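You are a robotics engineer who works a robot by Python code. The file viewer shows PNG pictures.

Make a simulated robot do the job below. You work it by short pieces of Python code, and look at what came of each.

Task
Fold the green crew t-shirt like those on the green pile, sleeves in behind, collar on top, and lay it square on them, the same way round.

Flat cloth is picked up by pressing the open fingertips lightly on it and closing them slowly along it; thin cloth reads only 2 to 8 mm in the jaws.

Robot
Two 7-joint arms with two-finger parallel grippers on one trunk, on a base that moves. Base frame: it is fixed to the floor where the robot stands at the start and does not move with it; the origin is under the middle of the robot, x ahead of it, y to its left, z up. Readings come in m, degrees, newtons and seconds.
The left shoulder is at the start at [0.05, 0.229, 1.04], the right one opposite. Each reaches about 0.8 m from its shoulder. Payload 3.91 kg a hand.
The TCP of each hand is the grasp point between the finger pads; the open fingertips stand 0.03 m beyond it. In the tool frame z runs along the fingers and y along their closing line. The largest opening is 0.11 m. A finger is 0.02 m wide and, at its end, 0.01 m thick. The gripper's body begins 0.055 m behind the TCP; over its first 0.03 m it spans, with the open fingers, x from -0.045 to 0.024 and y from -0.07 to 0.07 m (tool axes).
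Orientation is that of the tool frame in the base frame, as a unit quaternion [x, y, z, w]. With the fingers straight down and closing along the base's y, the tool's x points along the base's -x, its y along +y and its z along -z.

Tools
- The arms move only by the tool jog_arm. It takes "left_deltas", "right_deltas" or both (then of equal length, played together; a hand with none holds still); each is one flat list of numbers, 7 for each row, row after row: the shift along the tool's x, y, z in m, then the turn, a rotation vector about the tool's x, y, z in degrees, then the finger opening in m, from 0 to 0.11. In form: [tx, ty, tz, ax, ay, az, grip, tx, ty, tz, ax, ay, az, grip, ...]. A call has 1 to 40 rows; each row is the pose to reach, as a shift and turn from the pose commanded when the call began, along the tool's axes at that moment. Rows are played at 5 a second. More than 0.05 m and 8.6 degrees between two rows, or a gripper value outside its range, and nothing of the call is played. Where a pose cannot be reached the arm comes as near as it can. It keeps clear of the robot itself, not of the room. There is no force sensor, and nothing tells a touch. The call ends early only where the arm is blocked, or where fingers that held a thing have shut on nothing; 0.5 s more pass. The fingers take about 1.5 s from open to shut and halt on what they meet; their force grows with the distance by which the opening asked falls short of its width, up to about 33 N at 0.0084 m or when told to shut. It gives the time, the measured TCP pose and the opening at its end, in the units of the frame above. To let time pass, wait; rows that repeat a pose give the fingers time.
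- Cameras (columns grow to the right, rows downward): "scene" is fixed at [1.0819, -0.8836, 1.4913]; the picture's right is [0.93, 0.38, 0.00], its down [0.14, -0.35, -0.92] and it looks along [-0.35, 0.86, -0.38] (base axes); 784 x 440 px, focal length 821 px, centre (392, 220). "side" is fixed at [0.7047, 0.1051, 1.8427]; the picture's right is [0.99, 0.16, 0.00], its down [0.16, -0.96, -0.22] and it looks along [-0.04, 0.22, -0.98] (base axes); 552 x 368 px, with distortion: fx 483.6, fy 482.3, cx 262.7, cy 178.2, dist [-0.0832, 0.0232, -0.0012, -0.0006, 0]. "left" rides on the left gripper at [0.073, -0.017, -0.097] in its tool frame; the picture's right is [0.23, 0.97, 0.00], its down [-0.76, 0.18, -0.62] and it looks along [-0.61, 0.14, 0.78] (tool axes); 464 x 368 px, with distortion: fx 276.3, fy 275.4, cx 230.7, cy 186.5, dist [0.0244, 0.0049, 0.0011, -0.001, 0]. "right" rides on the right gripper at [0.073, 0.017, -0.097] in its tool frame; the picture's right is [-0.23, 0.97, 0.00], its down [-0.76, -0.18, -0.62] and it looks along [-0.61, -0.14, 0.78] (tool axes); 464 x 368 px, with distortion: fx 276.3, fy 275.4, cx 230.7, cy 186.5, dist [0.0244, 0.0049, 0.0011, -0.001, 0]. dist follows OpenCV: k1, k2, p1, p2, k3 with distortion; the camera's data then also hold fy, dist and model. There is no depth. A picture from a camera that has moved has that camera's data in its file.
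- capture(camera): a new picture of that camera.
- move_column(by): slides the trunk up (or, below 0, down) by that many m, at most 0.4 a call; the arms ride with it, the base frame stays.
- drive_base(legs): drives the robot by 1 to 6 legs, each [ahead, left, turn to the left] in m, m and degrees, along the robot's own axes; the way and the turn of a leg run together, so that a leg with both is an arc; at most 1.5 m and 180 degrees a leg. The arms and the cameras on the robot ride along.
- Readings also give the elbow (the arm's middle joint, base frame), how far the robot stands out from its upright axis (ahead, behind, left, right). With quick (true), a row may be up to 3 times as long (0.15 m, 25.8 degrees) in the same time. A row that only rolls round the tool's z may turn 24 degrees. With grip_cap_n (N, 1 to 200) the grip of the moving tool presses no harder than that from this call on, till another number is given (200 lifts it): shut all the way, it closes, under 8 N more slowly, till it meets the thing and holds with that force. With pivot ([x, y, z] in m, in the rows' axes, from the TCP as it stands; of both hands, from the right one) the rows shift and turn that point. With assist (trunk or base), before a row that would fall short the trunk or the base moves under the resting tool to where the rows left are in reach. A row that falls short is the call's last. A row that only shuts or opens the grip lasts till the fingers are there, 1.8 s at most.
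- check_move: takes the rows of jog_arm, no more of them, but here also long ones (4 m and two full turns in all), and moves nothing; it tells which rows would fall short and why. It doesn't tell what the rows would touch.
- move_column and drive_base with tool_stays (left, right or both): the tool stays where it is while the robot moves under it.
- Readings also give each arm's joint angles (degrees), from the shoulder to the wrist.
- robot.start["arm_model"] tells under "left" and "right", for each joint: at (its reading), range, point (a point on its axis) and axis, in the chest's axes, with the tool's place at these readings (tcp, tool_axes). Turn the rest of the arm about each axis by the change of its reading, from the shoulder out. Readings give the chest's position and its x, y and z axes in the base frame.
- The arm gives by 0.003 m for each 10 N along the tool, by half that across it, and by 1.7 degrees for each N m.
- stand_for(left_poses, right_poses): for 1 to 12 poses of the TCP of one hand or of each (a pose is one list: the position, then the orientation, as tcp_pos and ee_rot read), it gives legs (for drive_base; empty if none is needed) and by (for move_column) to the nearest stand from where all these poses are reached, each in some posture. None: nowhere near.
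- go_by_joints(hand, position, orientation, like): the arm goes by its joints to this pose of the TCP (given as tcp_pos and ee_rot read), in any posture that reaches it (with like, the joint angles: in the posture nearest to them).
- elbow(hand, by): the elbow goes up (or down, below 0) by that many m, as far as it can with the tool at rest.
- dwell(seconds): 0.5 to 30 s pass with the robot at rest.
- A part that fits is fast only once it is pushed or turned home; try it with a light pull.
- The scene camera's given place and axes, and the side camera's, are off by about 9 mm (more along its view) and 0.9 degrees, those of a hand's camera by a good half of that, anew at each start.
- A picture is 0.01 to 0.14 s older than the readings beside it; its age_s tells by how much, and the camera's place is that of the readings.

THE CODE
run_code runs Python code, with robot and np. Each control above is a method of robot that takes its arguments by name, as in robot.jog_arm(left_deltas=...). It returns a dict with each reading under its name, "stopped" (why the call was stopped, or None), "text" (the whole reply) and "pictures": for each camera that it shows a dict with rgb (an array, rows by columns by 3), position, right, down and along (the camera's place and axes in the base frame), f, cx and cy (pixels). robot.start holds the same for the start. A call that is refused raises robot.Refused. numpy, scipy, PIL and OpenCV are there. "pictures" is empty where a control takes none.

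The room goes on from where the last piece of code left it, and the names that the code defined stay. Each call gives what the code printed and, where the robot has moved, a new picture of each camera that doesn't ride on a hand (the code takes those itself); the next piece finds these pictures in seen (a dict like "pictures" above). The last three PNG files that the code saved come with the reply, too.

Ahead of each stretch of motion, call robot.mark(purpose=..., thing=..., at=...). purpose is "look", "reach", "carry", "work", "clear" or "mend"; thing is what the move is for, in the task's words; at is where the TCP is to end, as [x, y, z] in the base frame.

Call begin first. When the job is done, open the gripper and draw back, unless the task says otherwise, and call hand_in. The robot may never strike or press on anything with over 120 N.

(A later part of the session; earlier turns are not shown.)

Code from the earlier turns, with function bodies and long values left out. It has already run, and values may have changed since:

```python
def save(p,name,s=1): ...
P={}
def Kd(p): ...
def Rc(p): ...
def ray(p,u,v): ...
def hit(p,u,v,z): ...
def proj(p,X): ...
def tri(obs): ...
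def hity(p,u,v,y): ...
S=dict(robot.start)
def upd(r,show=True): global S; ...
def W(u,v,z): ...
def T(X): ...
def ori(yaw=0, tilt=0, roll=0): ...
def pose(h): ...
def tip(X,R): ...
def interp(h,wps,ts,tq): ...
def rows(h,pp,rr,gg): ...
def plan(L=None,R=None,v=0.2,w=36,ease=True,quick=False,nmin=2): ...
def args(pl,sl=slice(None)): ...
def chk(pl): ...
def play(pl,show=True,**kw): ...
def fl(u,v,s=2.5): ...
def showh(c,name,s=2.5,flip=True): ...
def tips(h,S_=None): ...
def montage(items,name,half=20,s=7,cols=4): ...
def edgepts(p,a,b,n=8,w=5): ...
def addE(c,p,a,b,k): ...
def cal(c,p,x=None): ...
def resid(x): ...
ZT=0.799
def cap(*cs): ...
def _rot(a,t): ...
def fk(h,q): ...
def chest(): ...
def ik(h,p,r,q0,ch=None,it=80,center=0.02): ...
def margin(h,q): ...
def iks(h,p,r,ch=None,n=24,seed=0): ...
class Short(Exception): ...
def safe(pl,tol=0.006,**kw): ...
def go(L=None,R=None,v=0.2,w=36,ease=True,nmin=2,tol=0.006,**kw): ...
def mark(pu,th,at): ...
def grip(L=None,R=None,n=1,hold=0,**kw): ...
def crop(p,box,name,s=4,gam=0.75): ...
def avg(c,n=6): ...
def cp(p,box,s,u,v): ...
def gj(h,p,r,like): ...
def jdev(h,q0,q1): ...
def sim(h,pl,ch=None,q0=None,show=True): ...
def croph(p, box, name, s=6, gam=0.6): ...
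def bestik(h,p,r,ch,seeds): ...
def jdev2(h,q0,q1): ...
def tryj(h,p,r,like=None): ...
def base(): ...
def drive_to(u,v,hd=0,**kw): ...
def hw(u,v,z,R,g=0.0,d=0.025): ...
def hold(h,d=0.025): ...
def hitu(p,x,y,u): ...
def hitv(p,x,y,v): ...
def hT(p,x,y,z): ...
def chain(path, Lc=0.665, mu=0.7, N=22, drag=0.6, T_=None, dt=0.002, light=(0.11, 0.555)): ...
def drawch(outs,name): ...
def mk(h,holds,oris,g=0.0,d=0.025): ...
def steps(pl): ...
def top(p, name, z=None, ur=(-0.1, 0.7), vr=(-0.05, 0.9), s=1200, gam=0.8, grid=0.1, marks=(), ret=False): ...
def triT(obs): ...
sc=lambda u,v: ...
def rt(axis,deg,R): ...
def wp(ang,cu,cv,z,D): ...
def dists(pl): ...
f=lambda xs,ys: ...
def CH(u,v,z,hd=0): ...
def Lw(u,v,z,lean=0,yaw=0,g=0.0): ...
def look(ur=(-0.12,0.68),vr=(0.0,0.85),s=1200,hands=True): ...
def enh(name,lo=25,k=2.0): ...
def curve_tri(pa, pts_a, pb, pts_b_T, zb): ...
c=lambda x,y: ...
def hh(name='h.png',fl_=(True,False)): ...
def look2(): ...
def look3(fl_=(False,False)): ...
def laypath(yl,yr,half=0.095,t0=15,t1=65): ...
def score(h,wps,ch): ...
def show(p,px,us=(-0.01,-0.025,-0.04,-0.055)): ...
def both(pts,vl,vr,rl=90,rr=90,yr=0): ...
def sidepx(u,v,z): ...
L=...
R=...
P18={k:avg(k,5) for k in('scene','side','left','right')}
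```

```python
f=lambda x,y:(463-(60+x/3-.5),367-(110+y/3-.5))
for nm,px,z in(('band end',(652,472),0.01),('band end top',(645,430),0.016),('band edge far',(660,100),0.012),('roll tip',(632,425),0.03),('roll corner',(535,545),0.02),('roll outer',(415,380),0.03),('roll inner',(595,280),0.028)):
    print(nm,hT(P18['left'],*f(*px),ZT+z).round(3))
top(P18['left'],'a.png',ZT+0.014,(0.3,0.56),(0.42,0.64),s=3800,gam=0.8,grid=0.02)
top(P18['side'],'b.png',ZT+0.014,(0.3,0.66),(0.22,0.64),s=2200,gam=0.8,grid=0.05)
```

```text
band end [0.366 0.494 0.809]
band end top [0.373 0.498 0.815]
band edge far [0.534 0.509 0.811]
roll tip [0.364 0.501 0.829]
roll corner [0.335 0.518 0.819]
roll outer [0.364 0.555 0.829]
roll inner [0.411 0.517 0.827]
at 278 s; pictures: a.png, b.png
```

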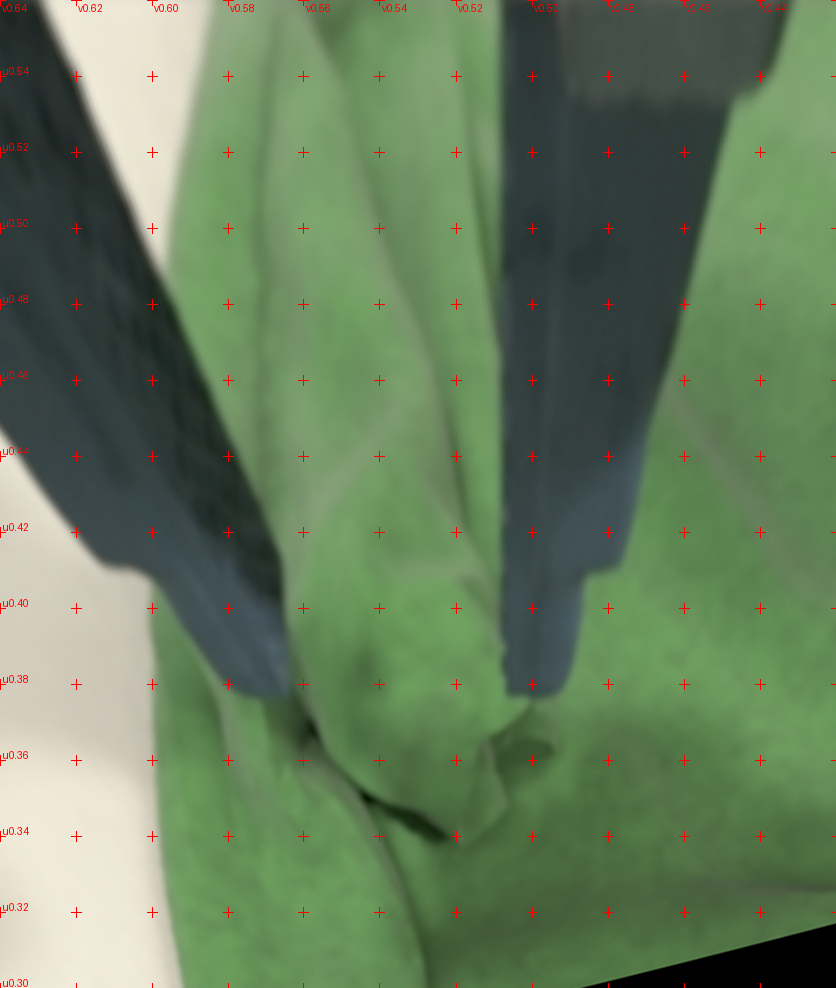

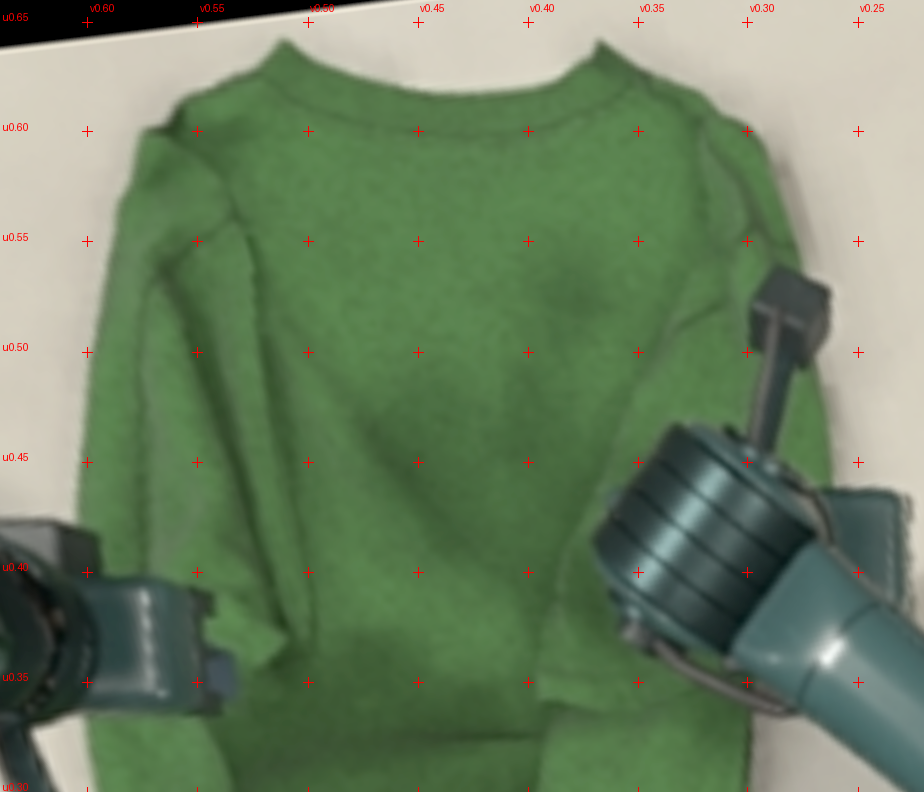

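```python
mark('mend','green t-shirt sleeves',W(0.432,0.5055,ZT+0.038))
RL=ori(4,12,0); RR=ori(0,14,180)
go(L=[hw(0.42,0.506,ZT+0.055,RL,0.028,0.03),hw(0.435,0.5055,ZT+0.03,RL,0.028,0.03),hw(0.436,0.5055,ZT+0.0085,RL,0.028,0.03)],R=[hw(0.386,0.264,ZT+0.045,RR,0.033,0.03),hw(0.386,0.265,ZT+0.025,RR,0.033,0.03),hw(0.386,0.265,ZT+0.0045,RR,0.033,0.03)],v=0.08,tol=0.012)
print(hold('left',0.03)-[0,0,ZT],hold('right',0.03)-[0,0,ZT])
cap('left','right'); hh()
```

```text
t 279.7 stopped None base [0.4678, 0.4433, -5.7] chest [0.4678, 0.4451, 1.0443] out [0.65, 0.3, 0.34, 0.45]
  left [1.095, 0.46, 0.8418] [0.015, 0.994, 0.0, 0.105] open 0.0302 q [94.7, 11.2, -103.5, 57.1, 91.3, -74.4, 50.6] el [0.8521, 0.6772, 1.0649]
  right [1.0205, 0.2264, 0.8357] [0.991, -0.048, 0.125, 0.006] open 0.0335 q [82.6, 32.9, -83.6, 83.9, -107.4, 82.7, 50.8] el [0.748, 0.0341, 1.012]
  err left [-0.0002  0.0004  0.005 ] 0.2 T [0.4296 0.5054 0.8418]
  err right [0.0001 0.0005 0.0031] 0.4 T [0.3788 0.2655 0.8357]
   ["left joints allow a turn about the tool's z of: [220.0, -120.0]", "right joints allow a turn about the tool's z of: [150.0, -220.0]"]
[0.4358 0.5059 0.0135] [0.3862 0.2656 0.0076]
at 280 s; pictures: scene, side, h.png
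```

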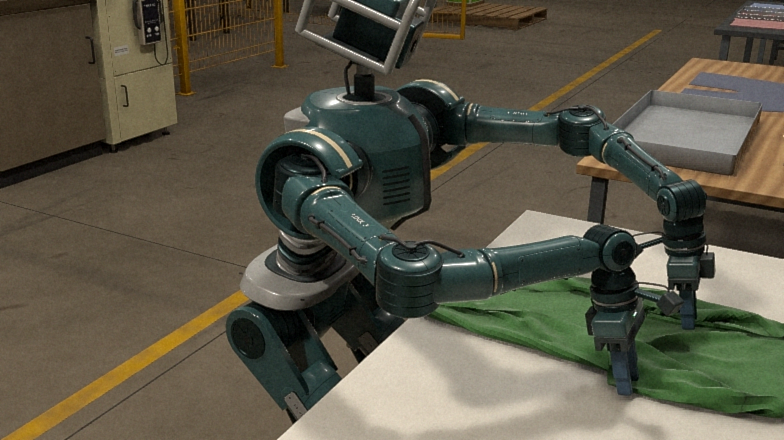

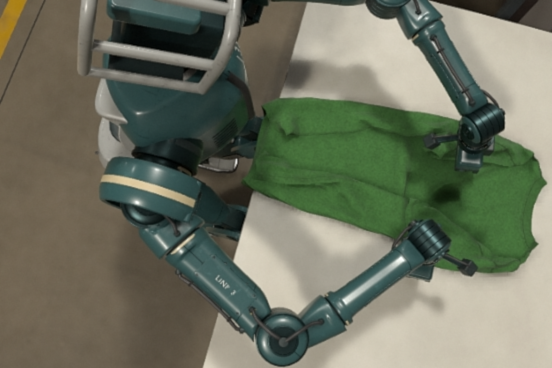

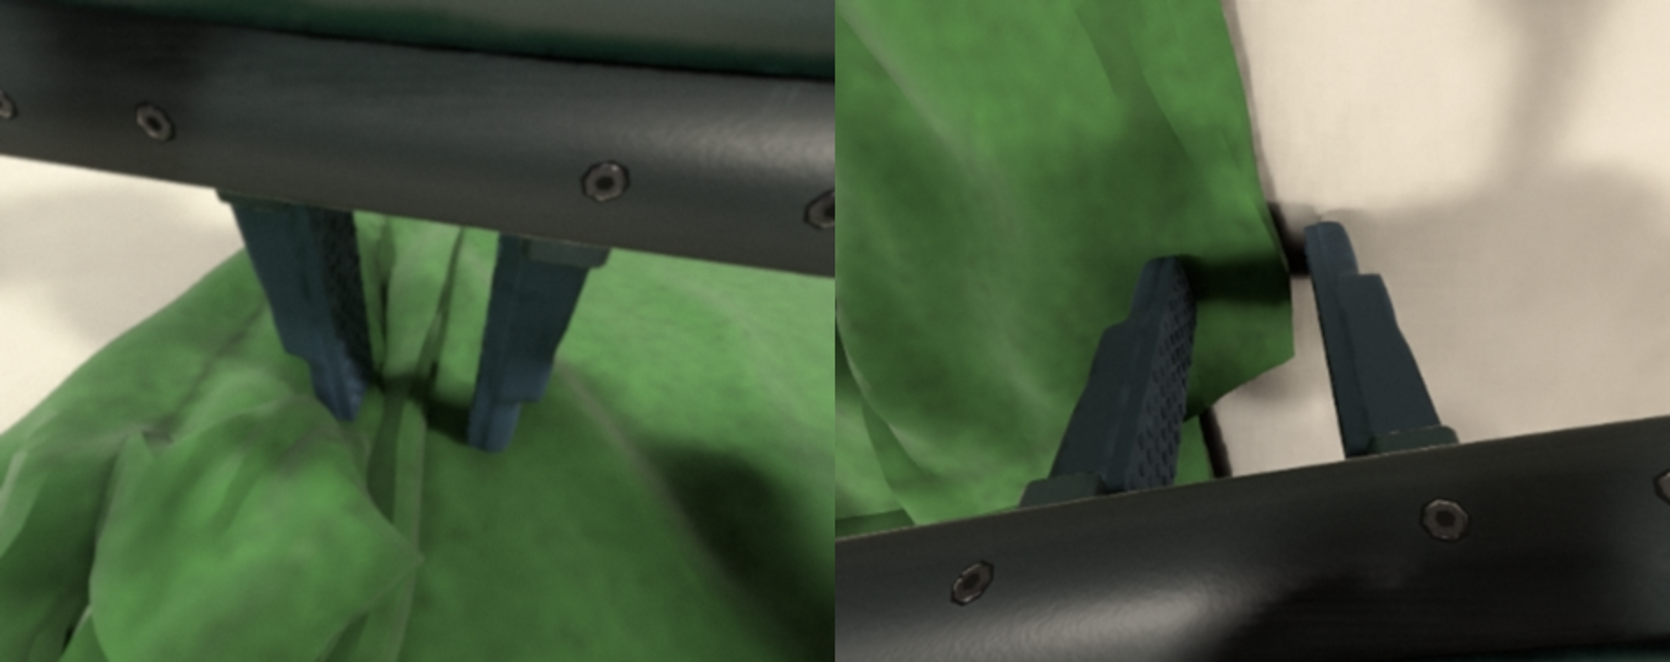

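```python
grip(L=0.0,R=0.0,n=1)
print(hold('left',0.03)-[0,0,ZT],hold('right',0.03)-[0,0,ZT])
cap('left','right'); hh()
```

```text
grip 0.0018 0.0029 None 280.8
[0.4361 0.5073 0.0132] [0.3866 0.2656 0.0071]
at 281 s; pictures: scene, side, h.png
```

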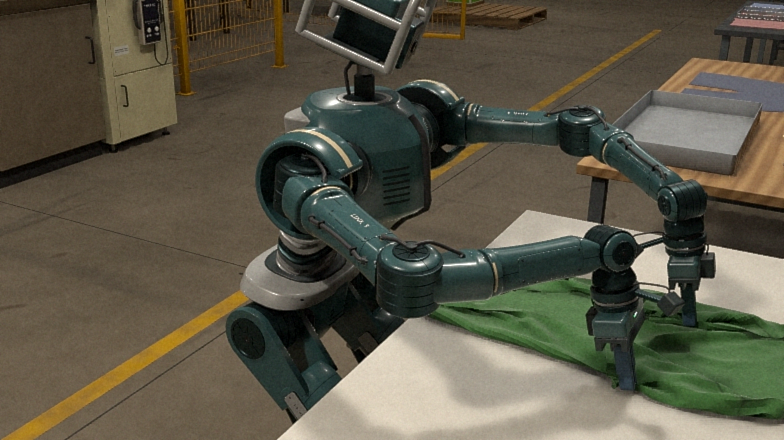

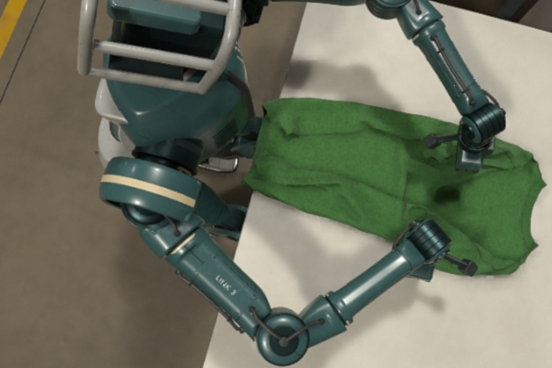

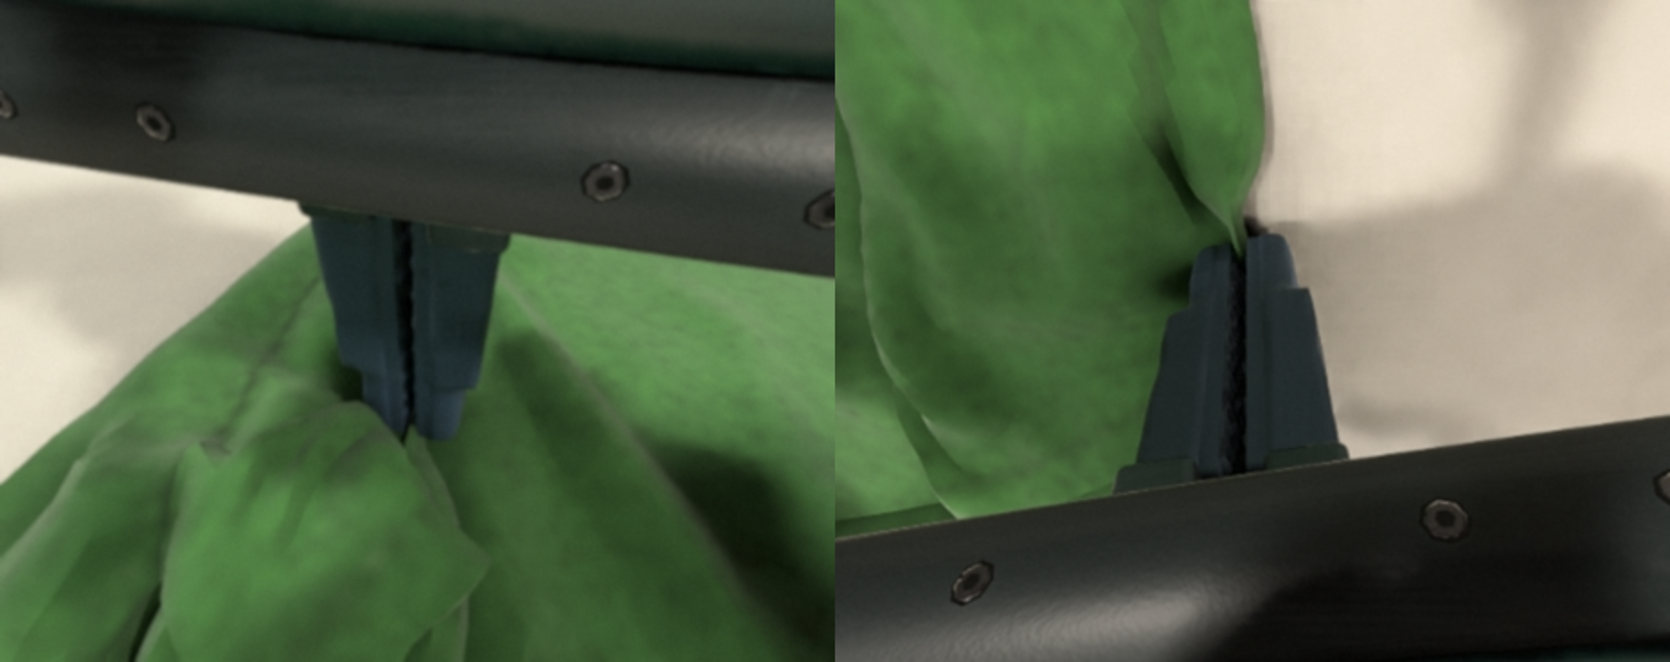

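```python
mark('mend','green t-shirt: lay the left sleeve flat across the back',W(0.48,0.42,ZT+0.06))
L=[hw(0.438,0.505,ZT+0.045,ori(2,15,-3),0,0.03),hw(0.455,0.48,ZT+0.06,ori(-5,22,-20),0,0.03),hw(0.475,0.45,ZT+0.06,ori(-12,29,-40),0,0.03)]
R=[hw(0.39,0.262,ZT+0.05,ori(0,15,180),0,0.03),hw(0.405,0.262,ZT+0.10,rt([1,0,0],5,ori(0,17,182)),0,0.03),hw(0.425,0.27,ZT+0.135,rt([1,0,0],10,ori(0,19,186)),0,0.03)]
go(L,R,v=0.1,tol=0.012)
cap('left','right','side','scene'); hh()
crop(P['scene'],(500,230,784,440),'sc.png',4.2,0.6)
top(P['side'],'t.png',ZT+0.012,(0.15,0.68),(0.15,0.72),s=1800,gam=0.75,grid=0.05)
```

```text
t 282.7 stopped None base [0.4678, 0.4433, -5.7] chest [0.4689, 0.4449, 1.0442] out [0.68, 0.3, 0.33, 0.45]
  left [1.1196, 0.4035, 0.8805] [-0.186, 0.95, -0.125, 0.217] open 0.0018 q [96.9, 10.0, -102.4, 61.9, 81.7, -61.2, 84.7] el [0.851, 0.671, 1.0769]
  right [1.0573, 0.2215, 0.9593] [0.976, -0.115, 0.163, -0.087] open 0.0029 q [91.0, 32.0, -74.1, 75.7, -99.2, 85.7, 50.3] el [0.7521, 0.037, 1.0539]
  err left [-0.0012 -0.0013 -0.0047] 0.6 T [0.4597 0.4517 0.8805]
  err right [ 0.0006 -0.0008 -0.0026] 0.2 T [0.4159 0.2643 0.9593]
   ["left joints allow a turn about the tool's z of: [250.0, -90.0]", "right joints allow a turn about the tool's z of: [120.0, -220.0]"]
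at 283 s; pictures: scene, side, h.png, sc.png, t.png
```

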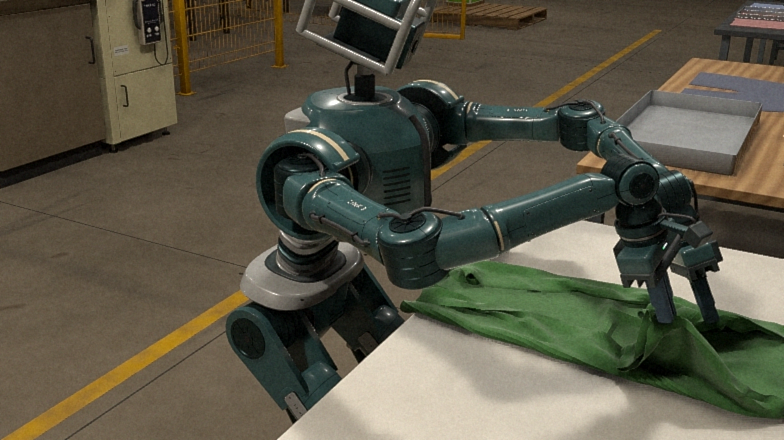

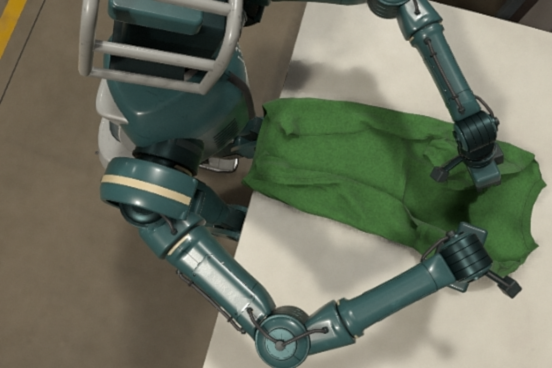

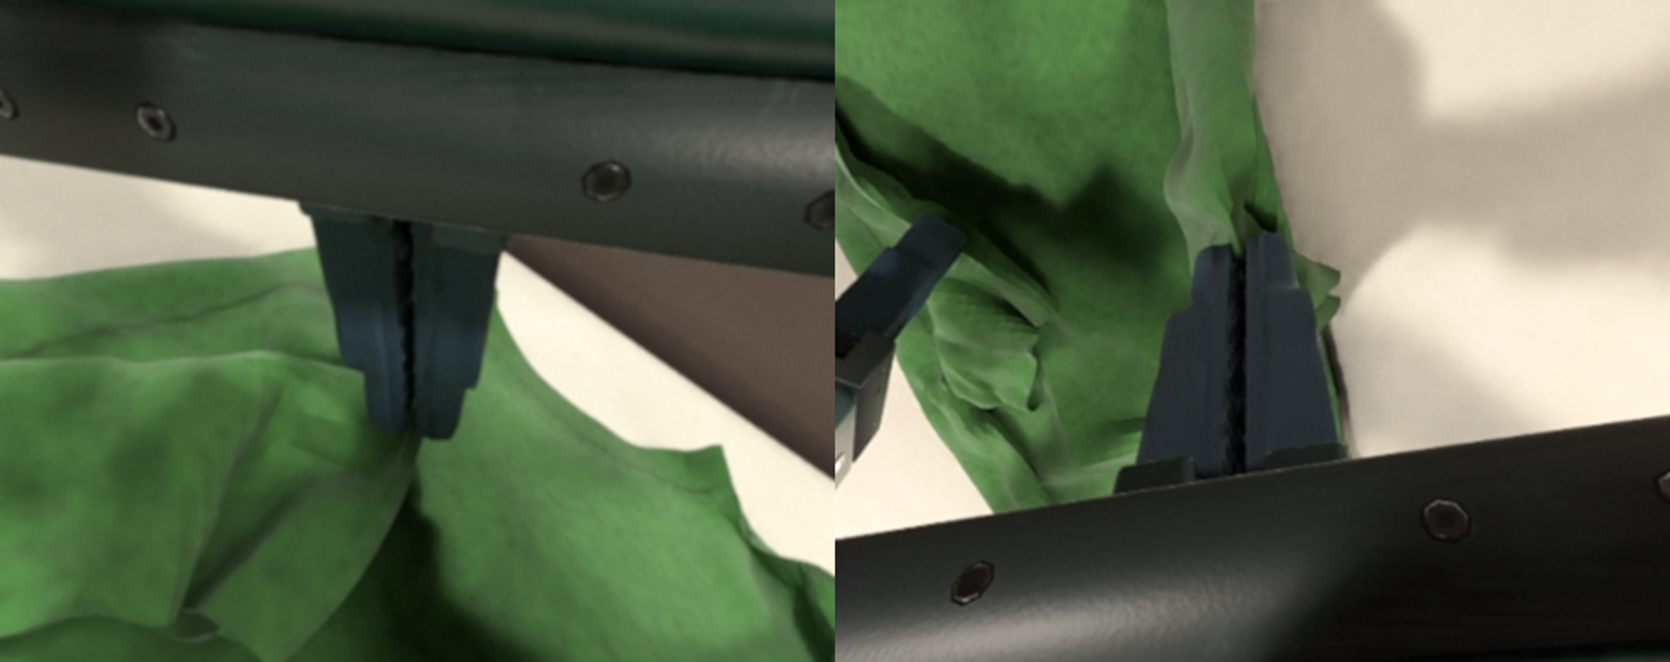

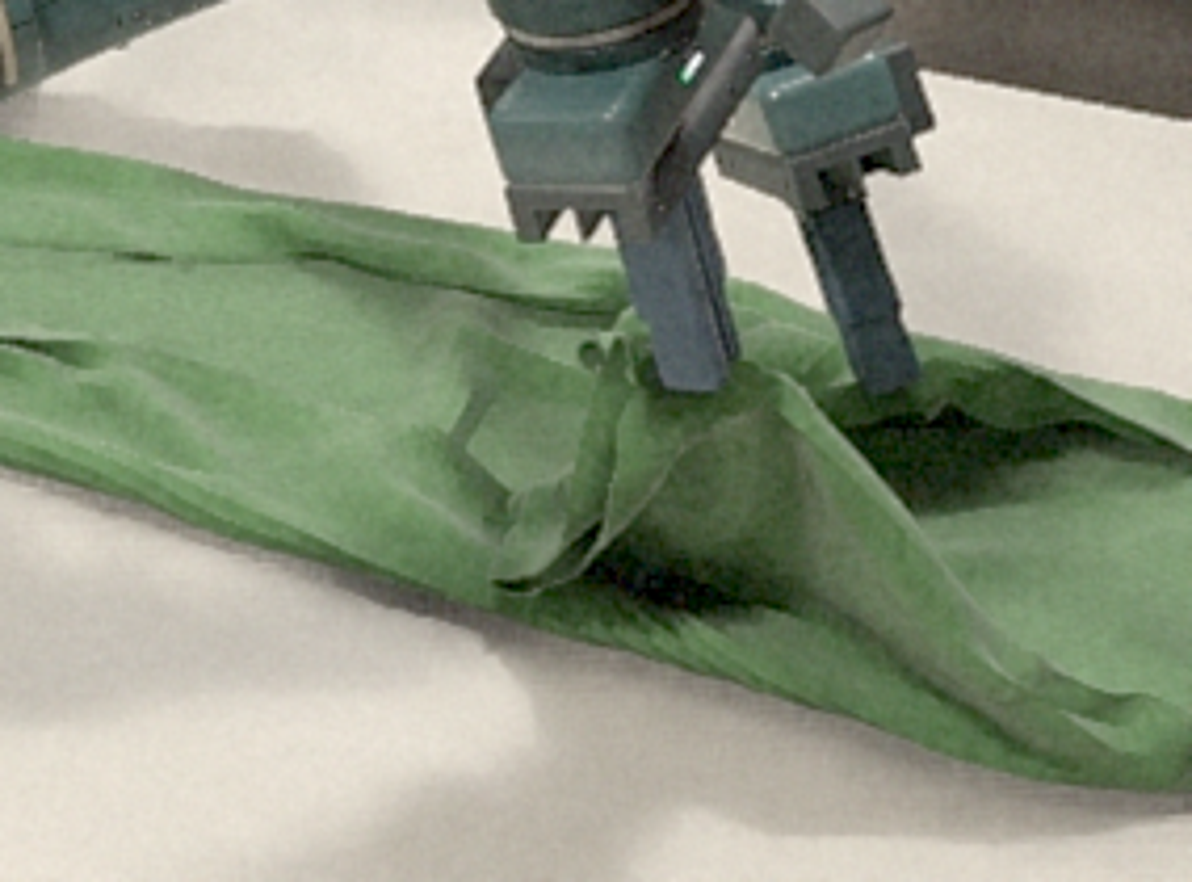

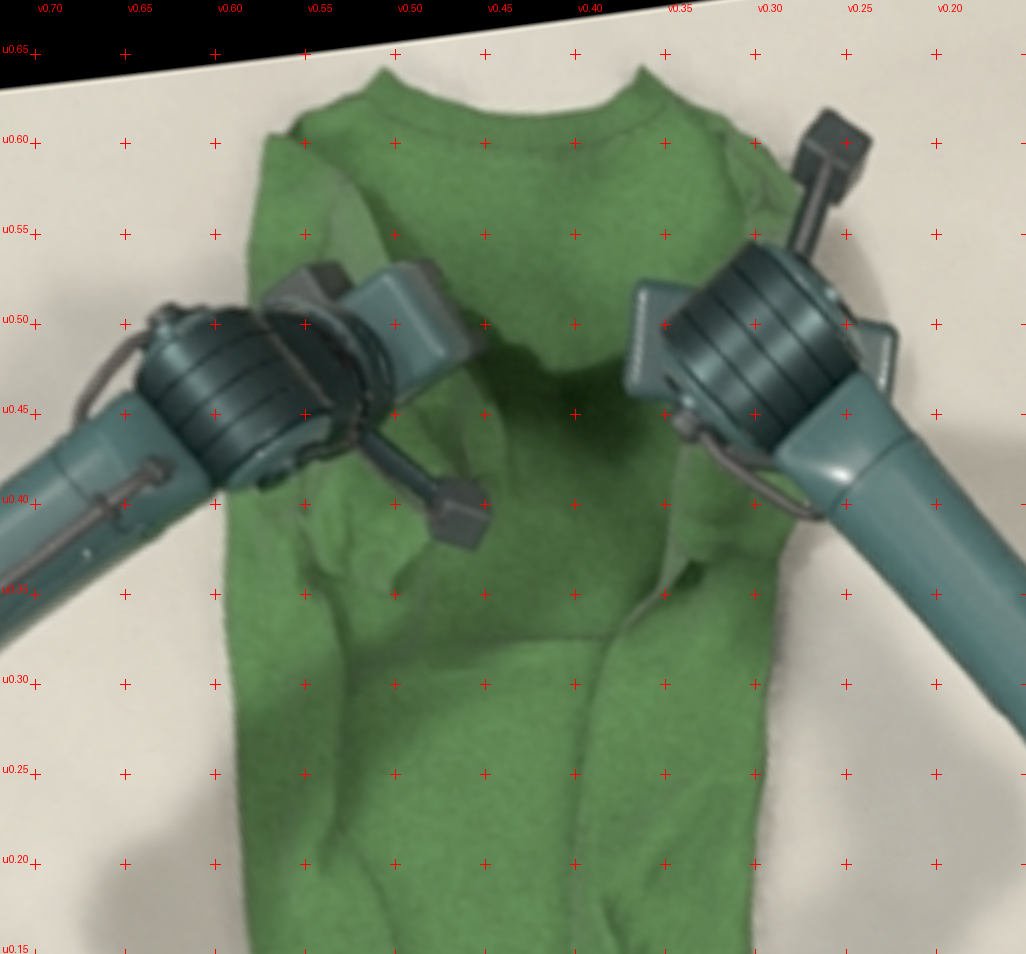

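```python
L=[hw(0.497,0.415,ZT+0.045,ori(-17,34,-50),0,0.03),hw(0.51,0.388,ZT+0.028,ori(-20,38,-55),0,0.03)]
go(L,v=0.08,tol=0.012)
def look4():
    cap('left','right','side','scene'); hh()
    crop(P['scene'],(500,230,784,440),'sc.png',4.2,0.6)
    top(P['side'],'t.png',ZT+0.012,(0.15,0.68),(0.15,0.72),s=1800,gam=0.75,grid=0.05)
look4()
```

```text
t 284.7 stopped None base [0.4678, 0.4433, -5.7] chest [0.4688, 0.445, 1.0442] out [0.71, 0.3, 0.3, 0.45]
  left [1.1467, 0.3437, 0.85] [-0.239, 0.915, -0.211, 0.248] open 0.0018 q [90.0, 1.0, -101.1, 49.3, 74.9, -49.3, 92.7] el [0.849, 0.6221, 1.041]
  right [1.0571, 0.2219, 0.9592] [0.976, -0.115, 0.162, -0.086] open 0.0029 q [90.9, 32.0, -74.1, 75.7, -99.2, 85.7, 50.3] el [0.7521, 0.037, 1.0539]
  err left [ 0.      0.0005 -0.0006] 0.0 T [0.4926 0.3949 0.85  ]
   ["left joints allow a turn about the tool's z of: [260.0, -80.0]"]
at 285 s; pictures: scene, side, h.png, sc.png, t.png
```

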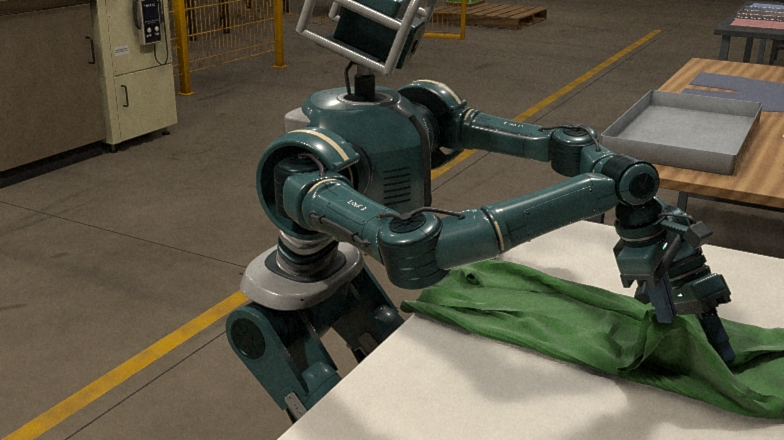

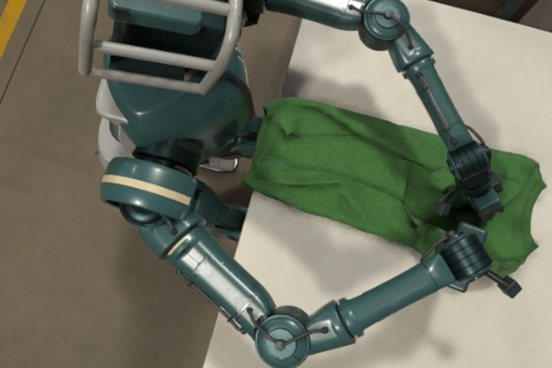

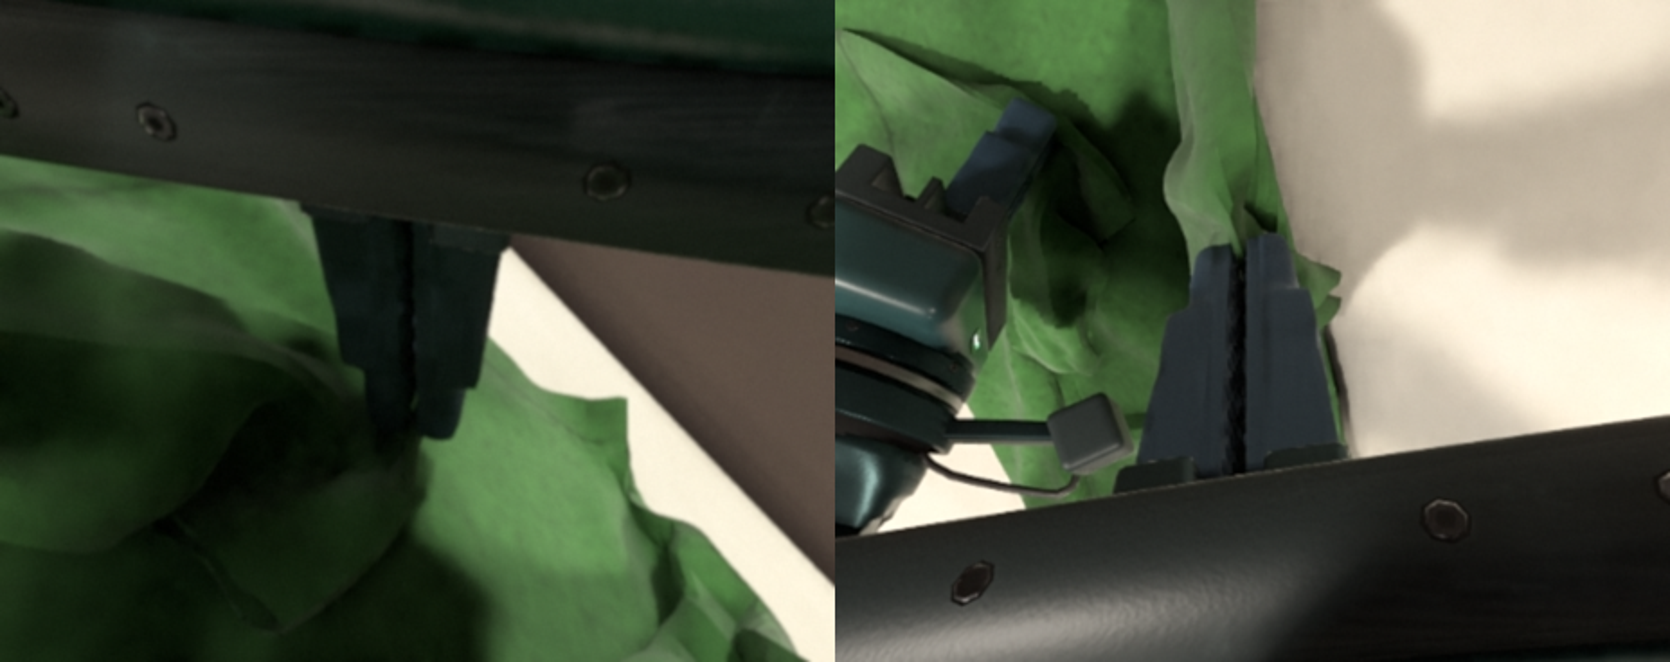

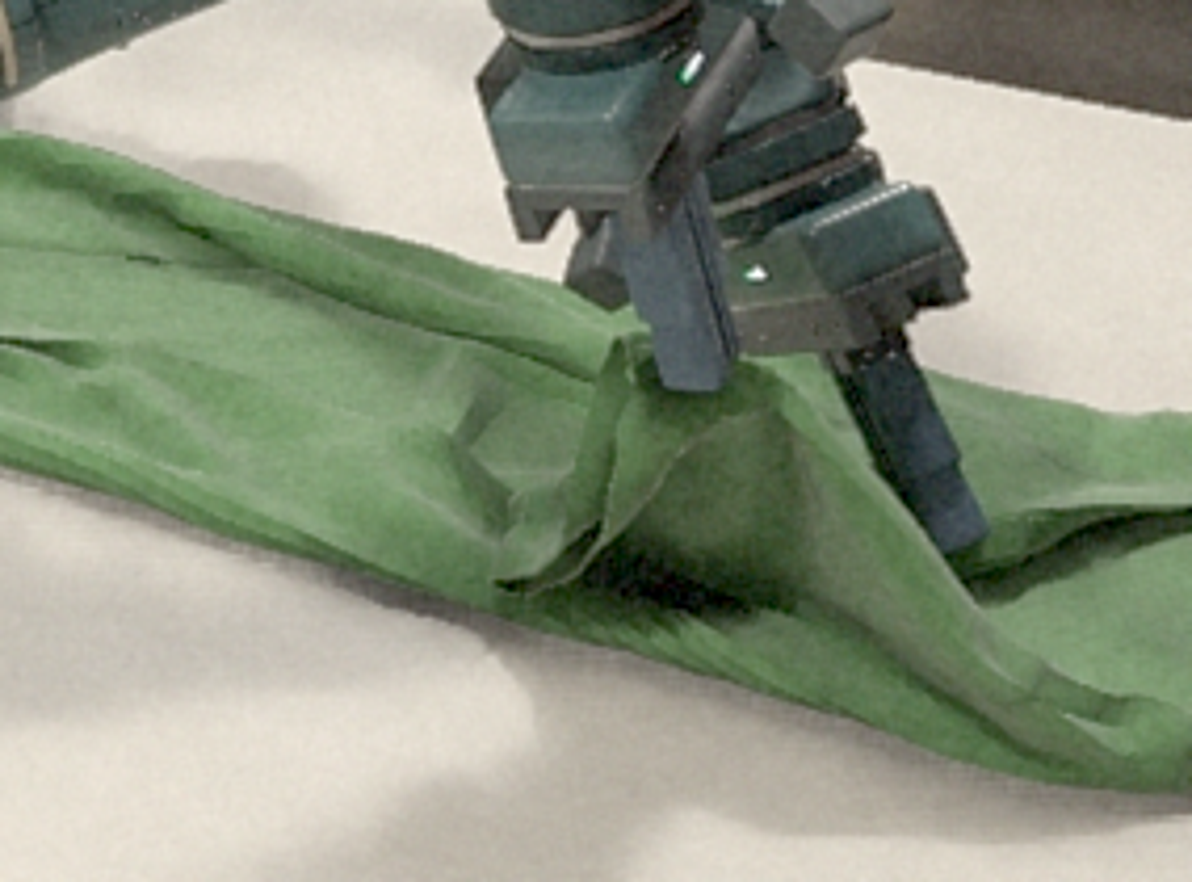

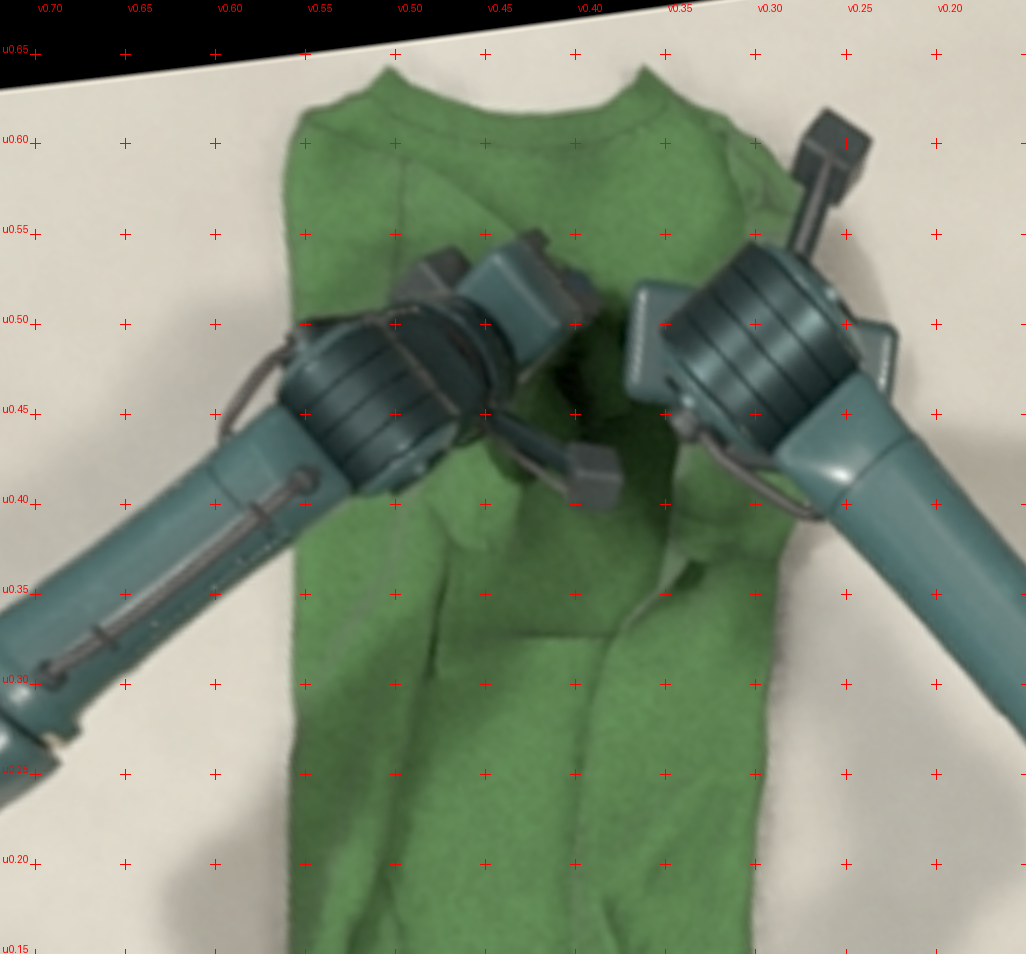

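```python
mark('mend','green t-shirt: lay the right sleeve flat across the back',W(0.47,0.48,ZT+0.06))
grip(L=0.022)
L=[hw(0.495,0.395,ZT+0.07,ori(-19,36,-52),0.024,0.03),hw(0.43,0.50,ZT+0.115,ori(-12,26,-30),0.03,0.03),hw(0.36,0.59,ZT+0.125,ori(-6,17,-10),0.035,0.03),hw(0.30,0.65,ZT+0.125,ori(0,10,0),0.035,0.03),hw(0.26,0.66,ZT+0.12,ori(0,8,0),0.035,0.03)]
R=[hw(0.43,0.272,ZT+0.137,rt([1,0,0],10,ori(0,19,187)),0,0.03),hw(0.455,0.32,ZT+0.14,ori(10,24,202),0,0.03),hw(0.472,0.385,ZT+0.115,ori(16,30,220),0,0.03),hw(0.483,0.445,ZT+0.075,ori(20,35,234),0,0.03),hw(0.488,0.483,ZT+0.036,ori(22,38,242),0,0.03)]
go(L,R,v=0.15,tol=0.012)
look4()
```

```text
grip 0.022 0.0029 None 285.4
t 289.0 stopped None base [0.4678, 0.4433, -5.7] chest [0.4689, 0.445, 1.0433] out [0.69, 0.3, 0.53, 0.3]
  left [0.9373, 0.6309, 0.9497] [0.05, 0.996, -0.004, 0.071] open 0.0338 q [114.0, 53.8, -102.0, 110.1, 99.1, -87.6, 55.3] el [0.749, 0.8862, 1.1201]
  right [1.1333, 0.4268, 0.8587] [0.871, -0.366, 0.253, -0.206] open 0.0029 q [81.0, 2.3, -80.1, 56.1, -123.9, 60.5, 97.6] el [0.802, 0.188, 0.9981]
  err left [-0.0002 -0.0003  0.001 ] 0.2 T [0.2556 0.6597 0.9497]
  err right [0.0001 0.0001 0.0001] 0.2 T [0.471  0.4762 0.8587]
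   ["left joints allow a turn about the tool's z of: [220.0, -120.0]", "right joints allow a turn about the tool's z of: [90.0, -270.0]"]
at 289 s; pictures: scene, side, h.png, sc.png, t.png
```

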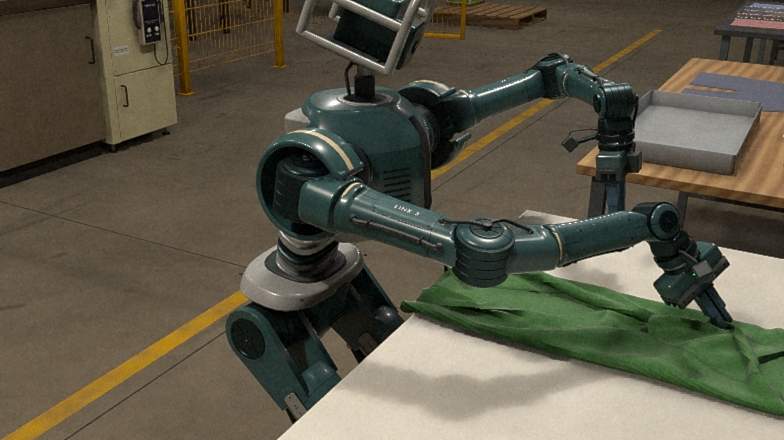

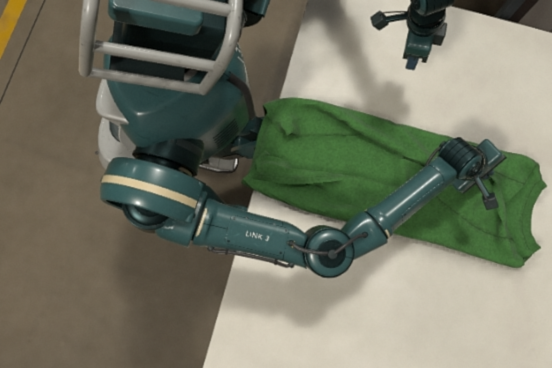

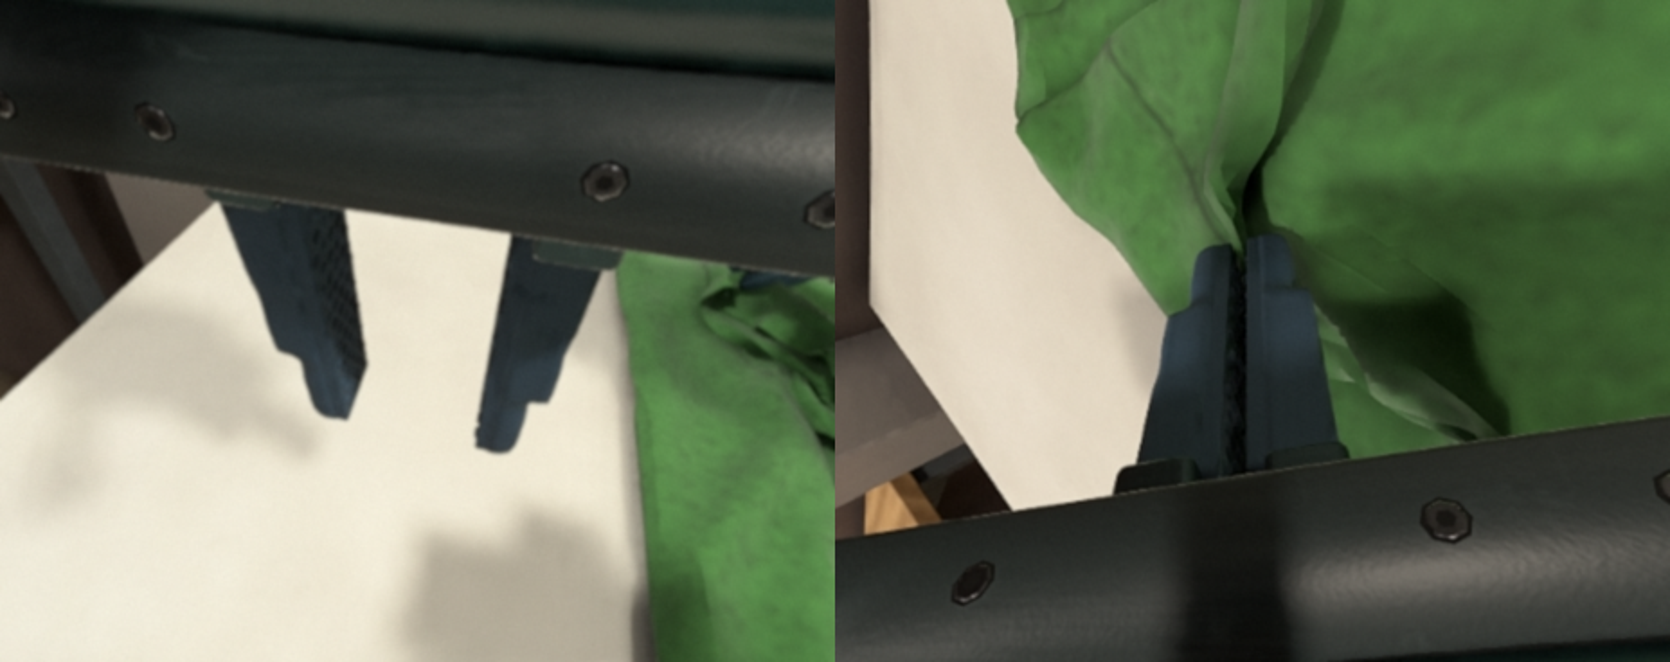

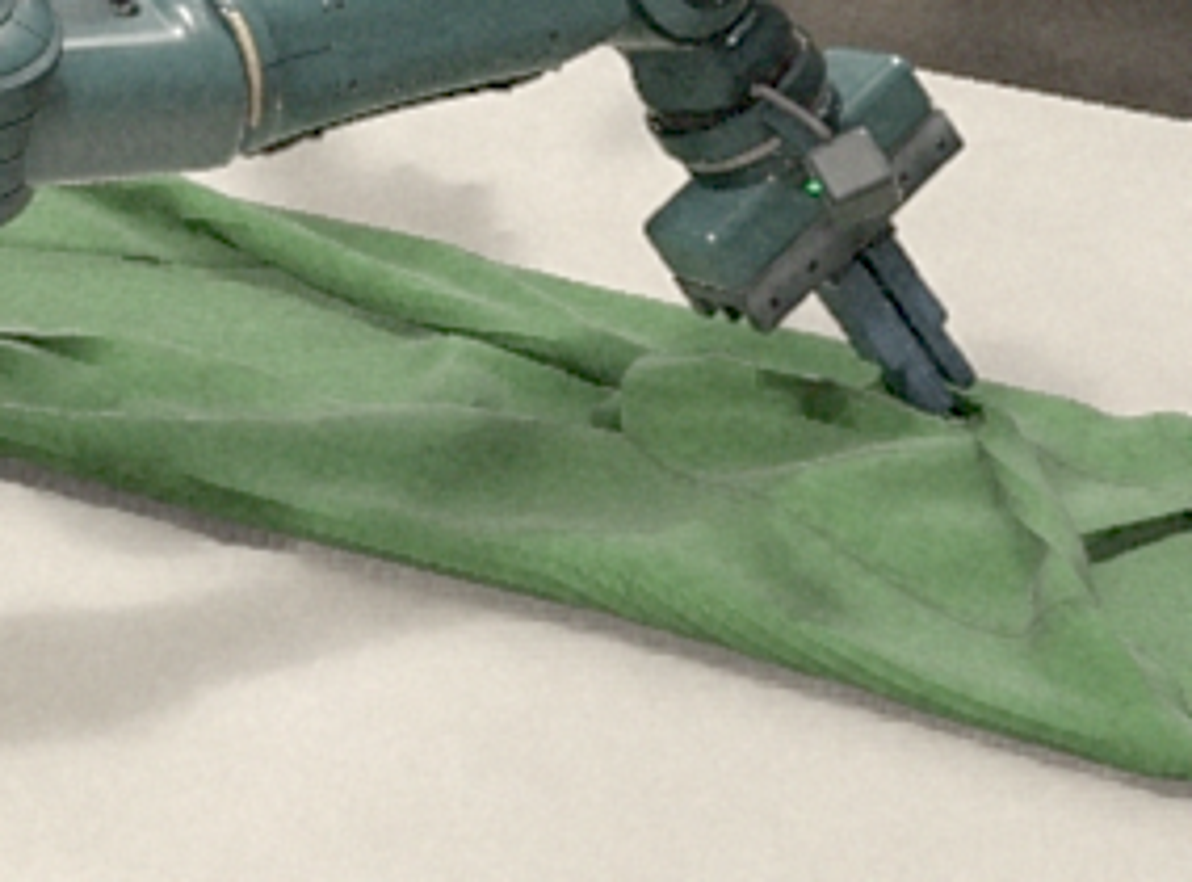

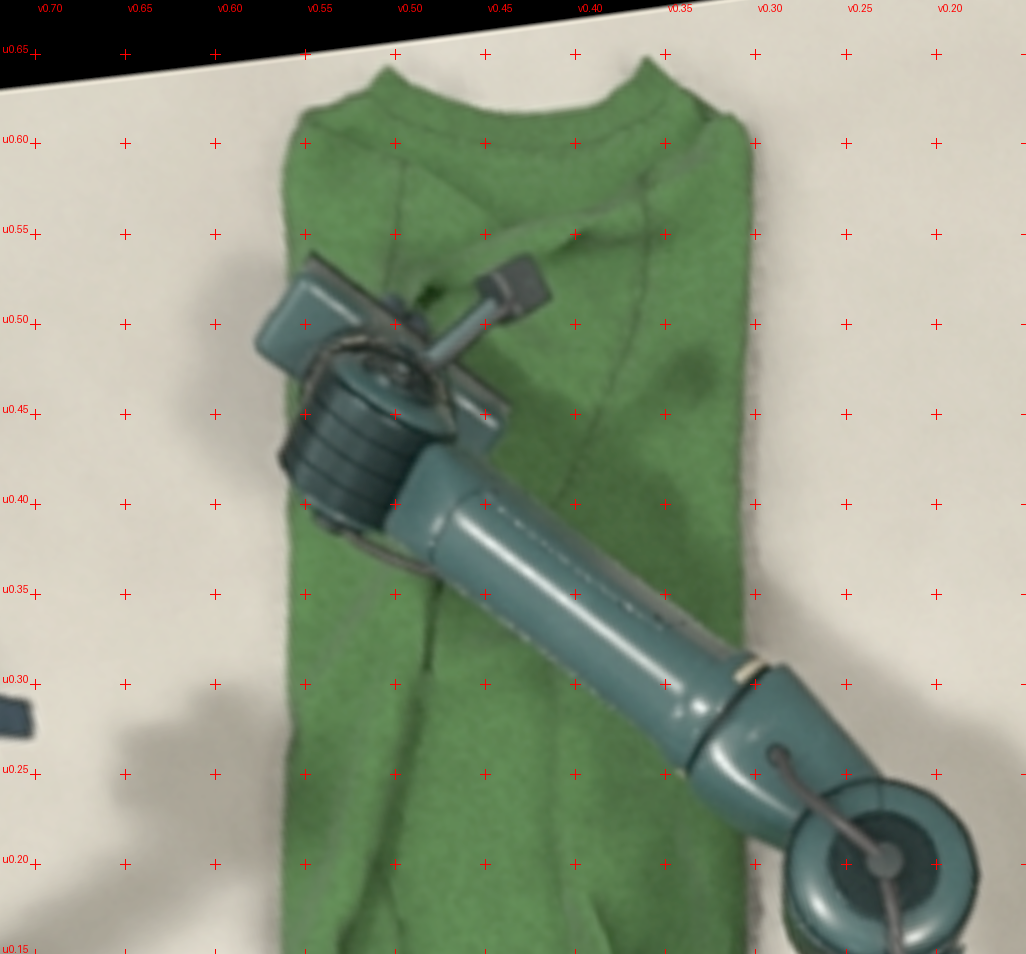

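```python
import inspect
print(tips('left'), tips('right'), base(), chest())
```

```text
[array([0.9393, 0.6087, 0.92  ]), array([0.9437, 0.6522, 0.92  ])] [array([1.1545, 0.4362, 0.8386]), array([1.1476, 0.4278, 0.8316])] (array([-0.1919,  0.428 ,  1.0433]), np.float64(-0.11856018559114967)) (array([0.4689, 0.445 , 1.0433]), Rotation.from_matrix(array([[ 0.9948,  0.1019,  0.    ],
                            [-0.1019,  0.9948,  0.0001],
                            [ 0.    , -0.0001,  1.    ]])))
at 289 s; pictures: none, as the robot has not moved
```

```python
look()
print(hold('left',0.03),hold('right',0.03), S['left_opening'],S['right_opening'])
```

```text
[0.2599 0.6597 0.92  ] [0.4882 0.4832 0.8351] 0.0338 0.0029
at 289 s; pictures: t.png, sc.png, h.png
```

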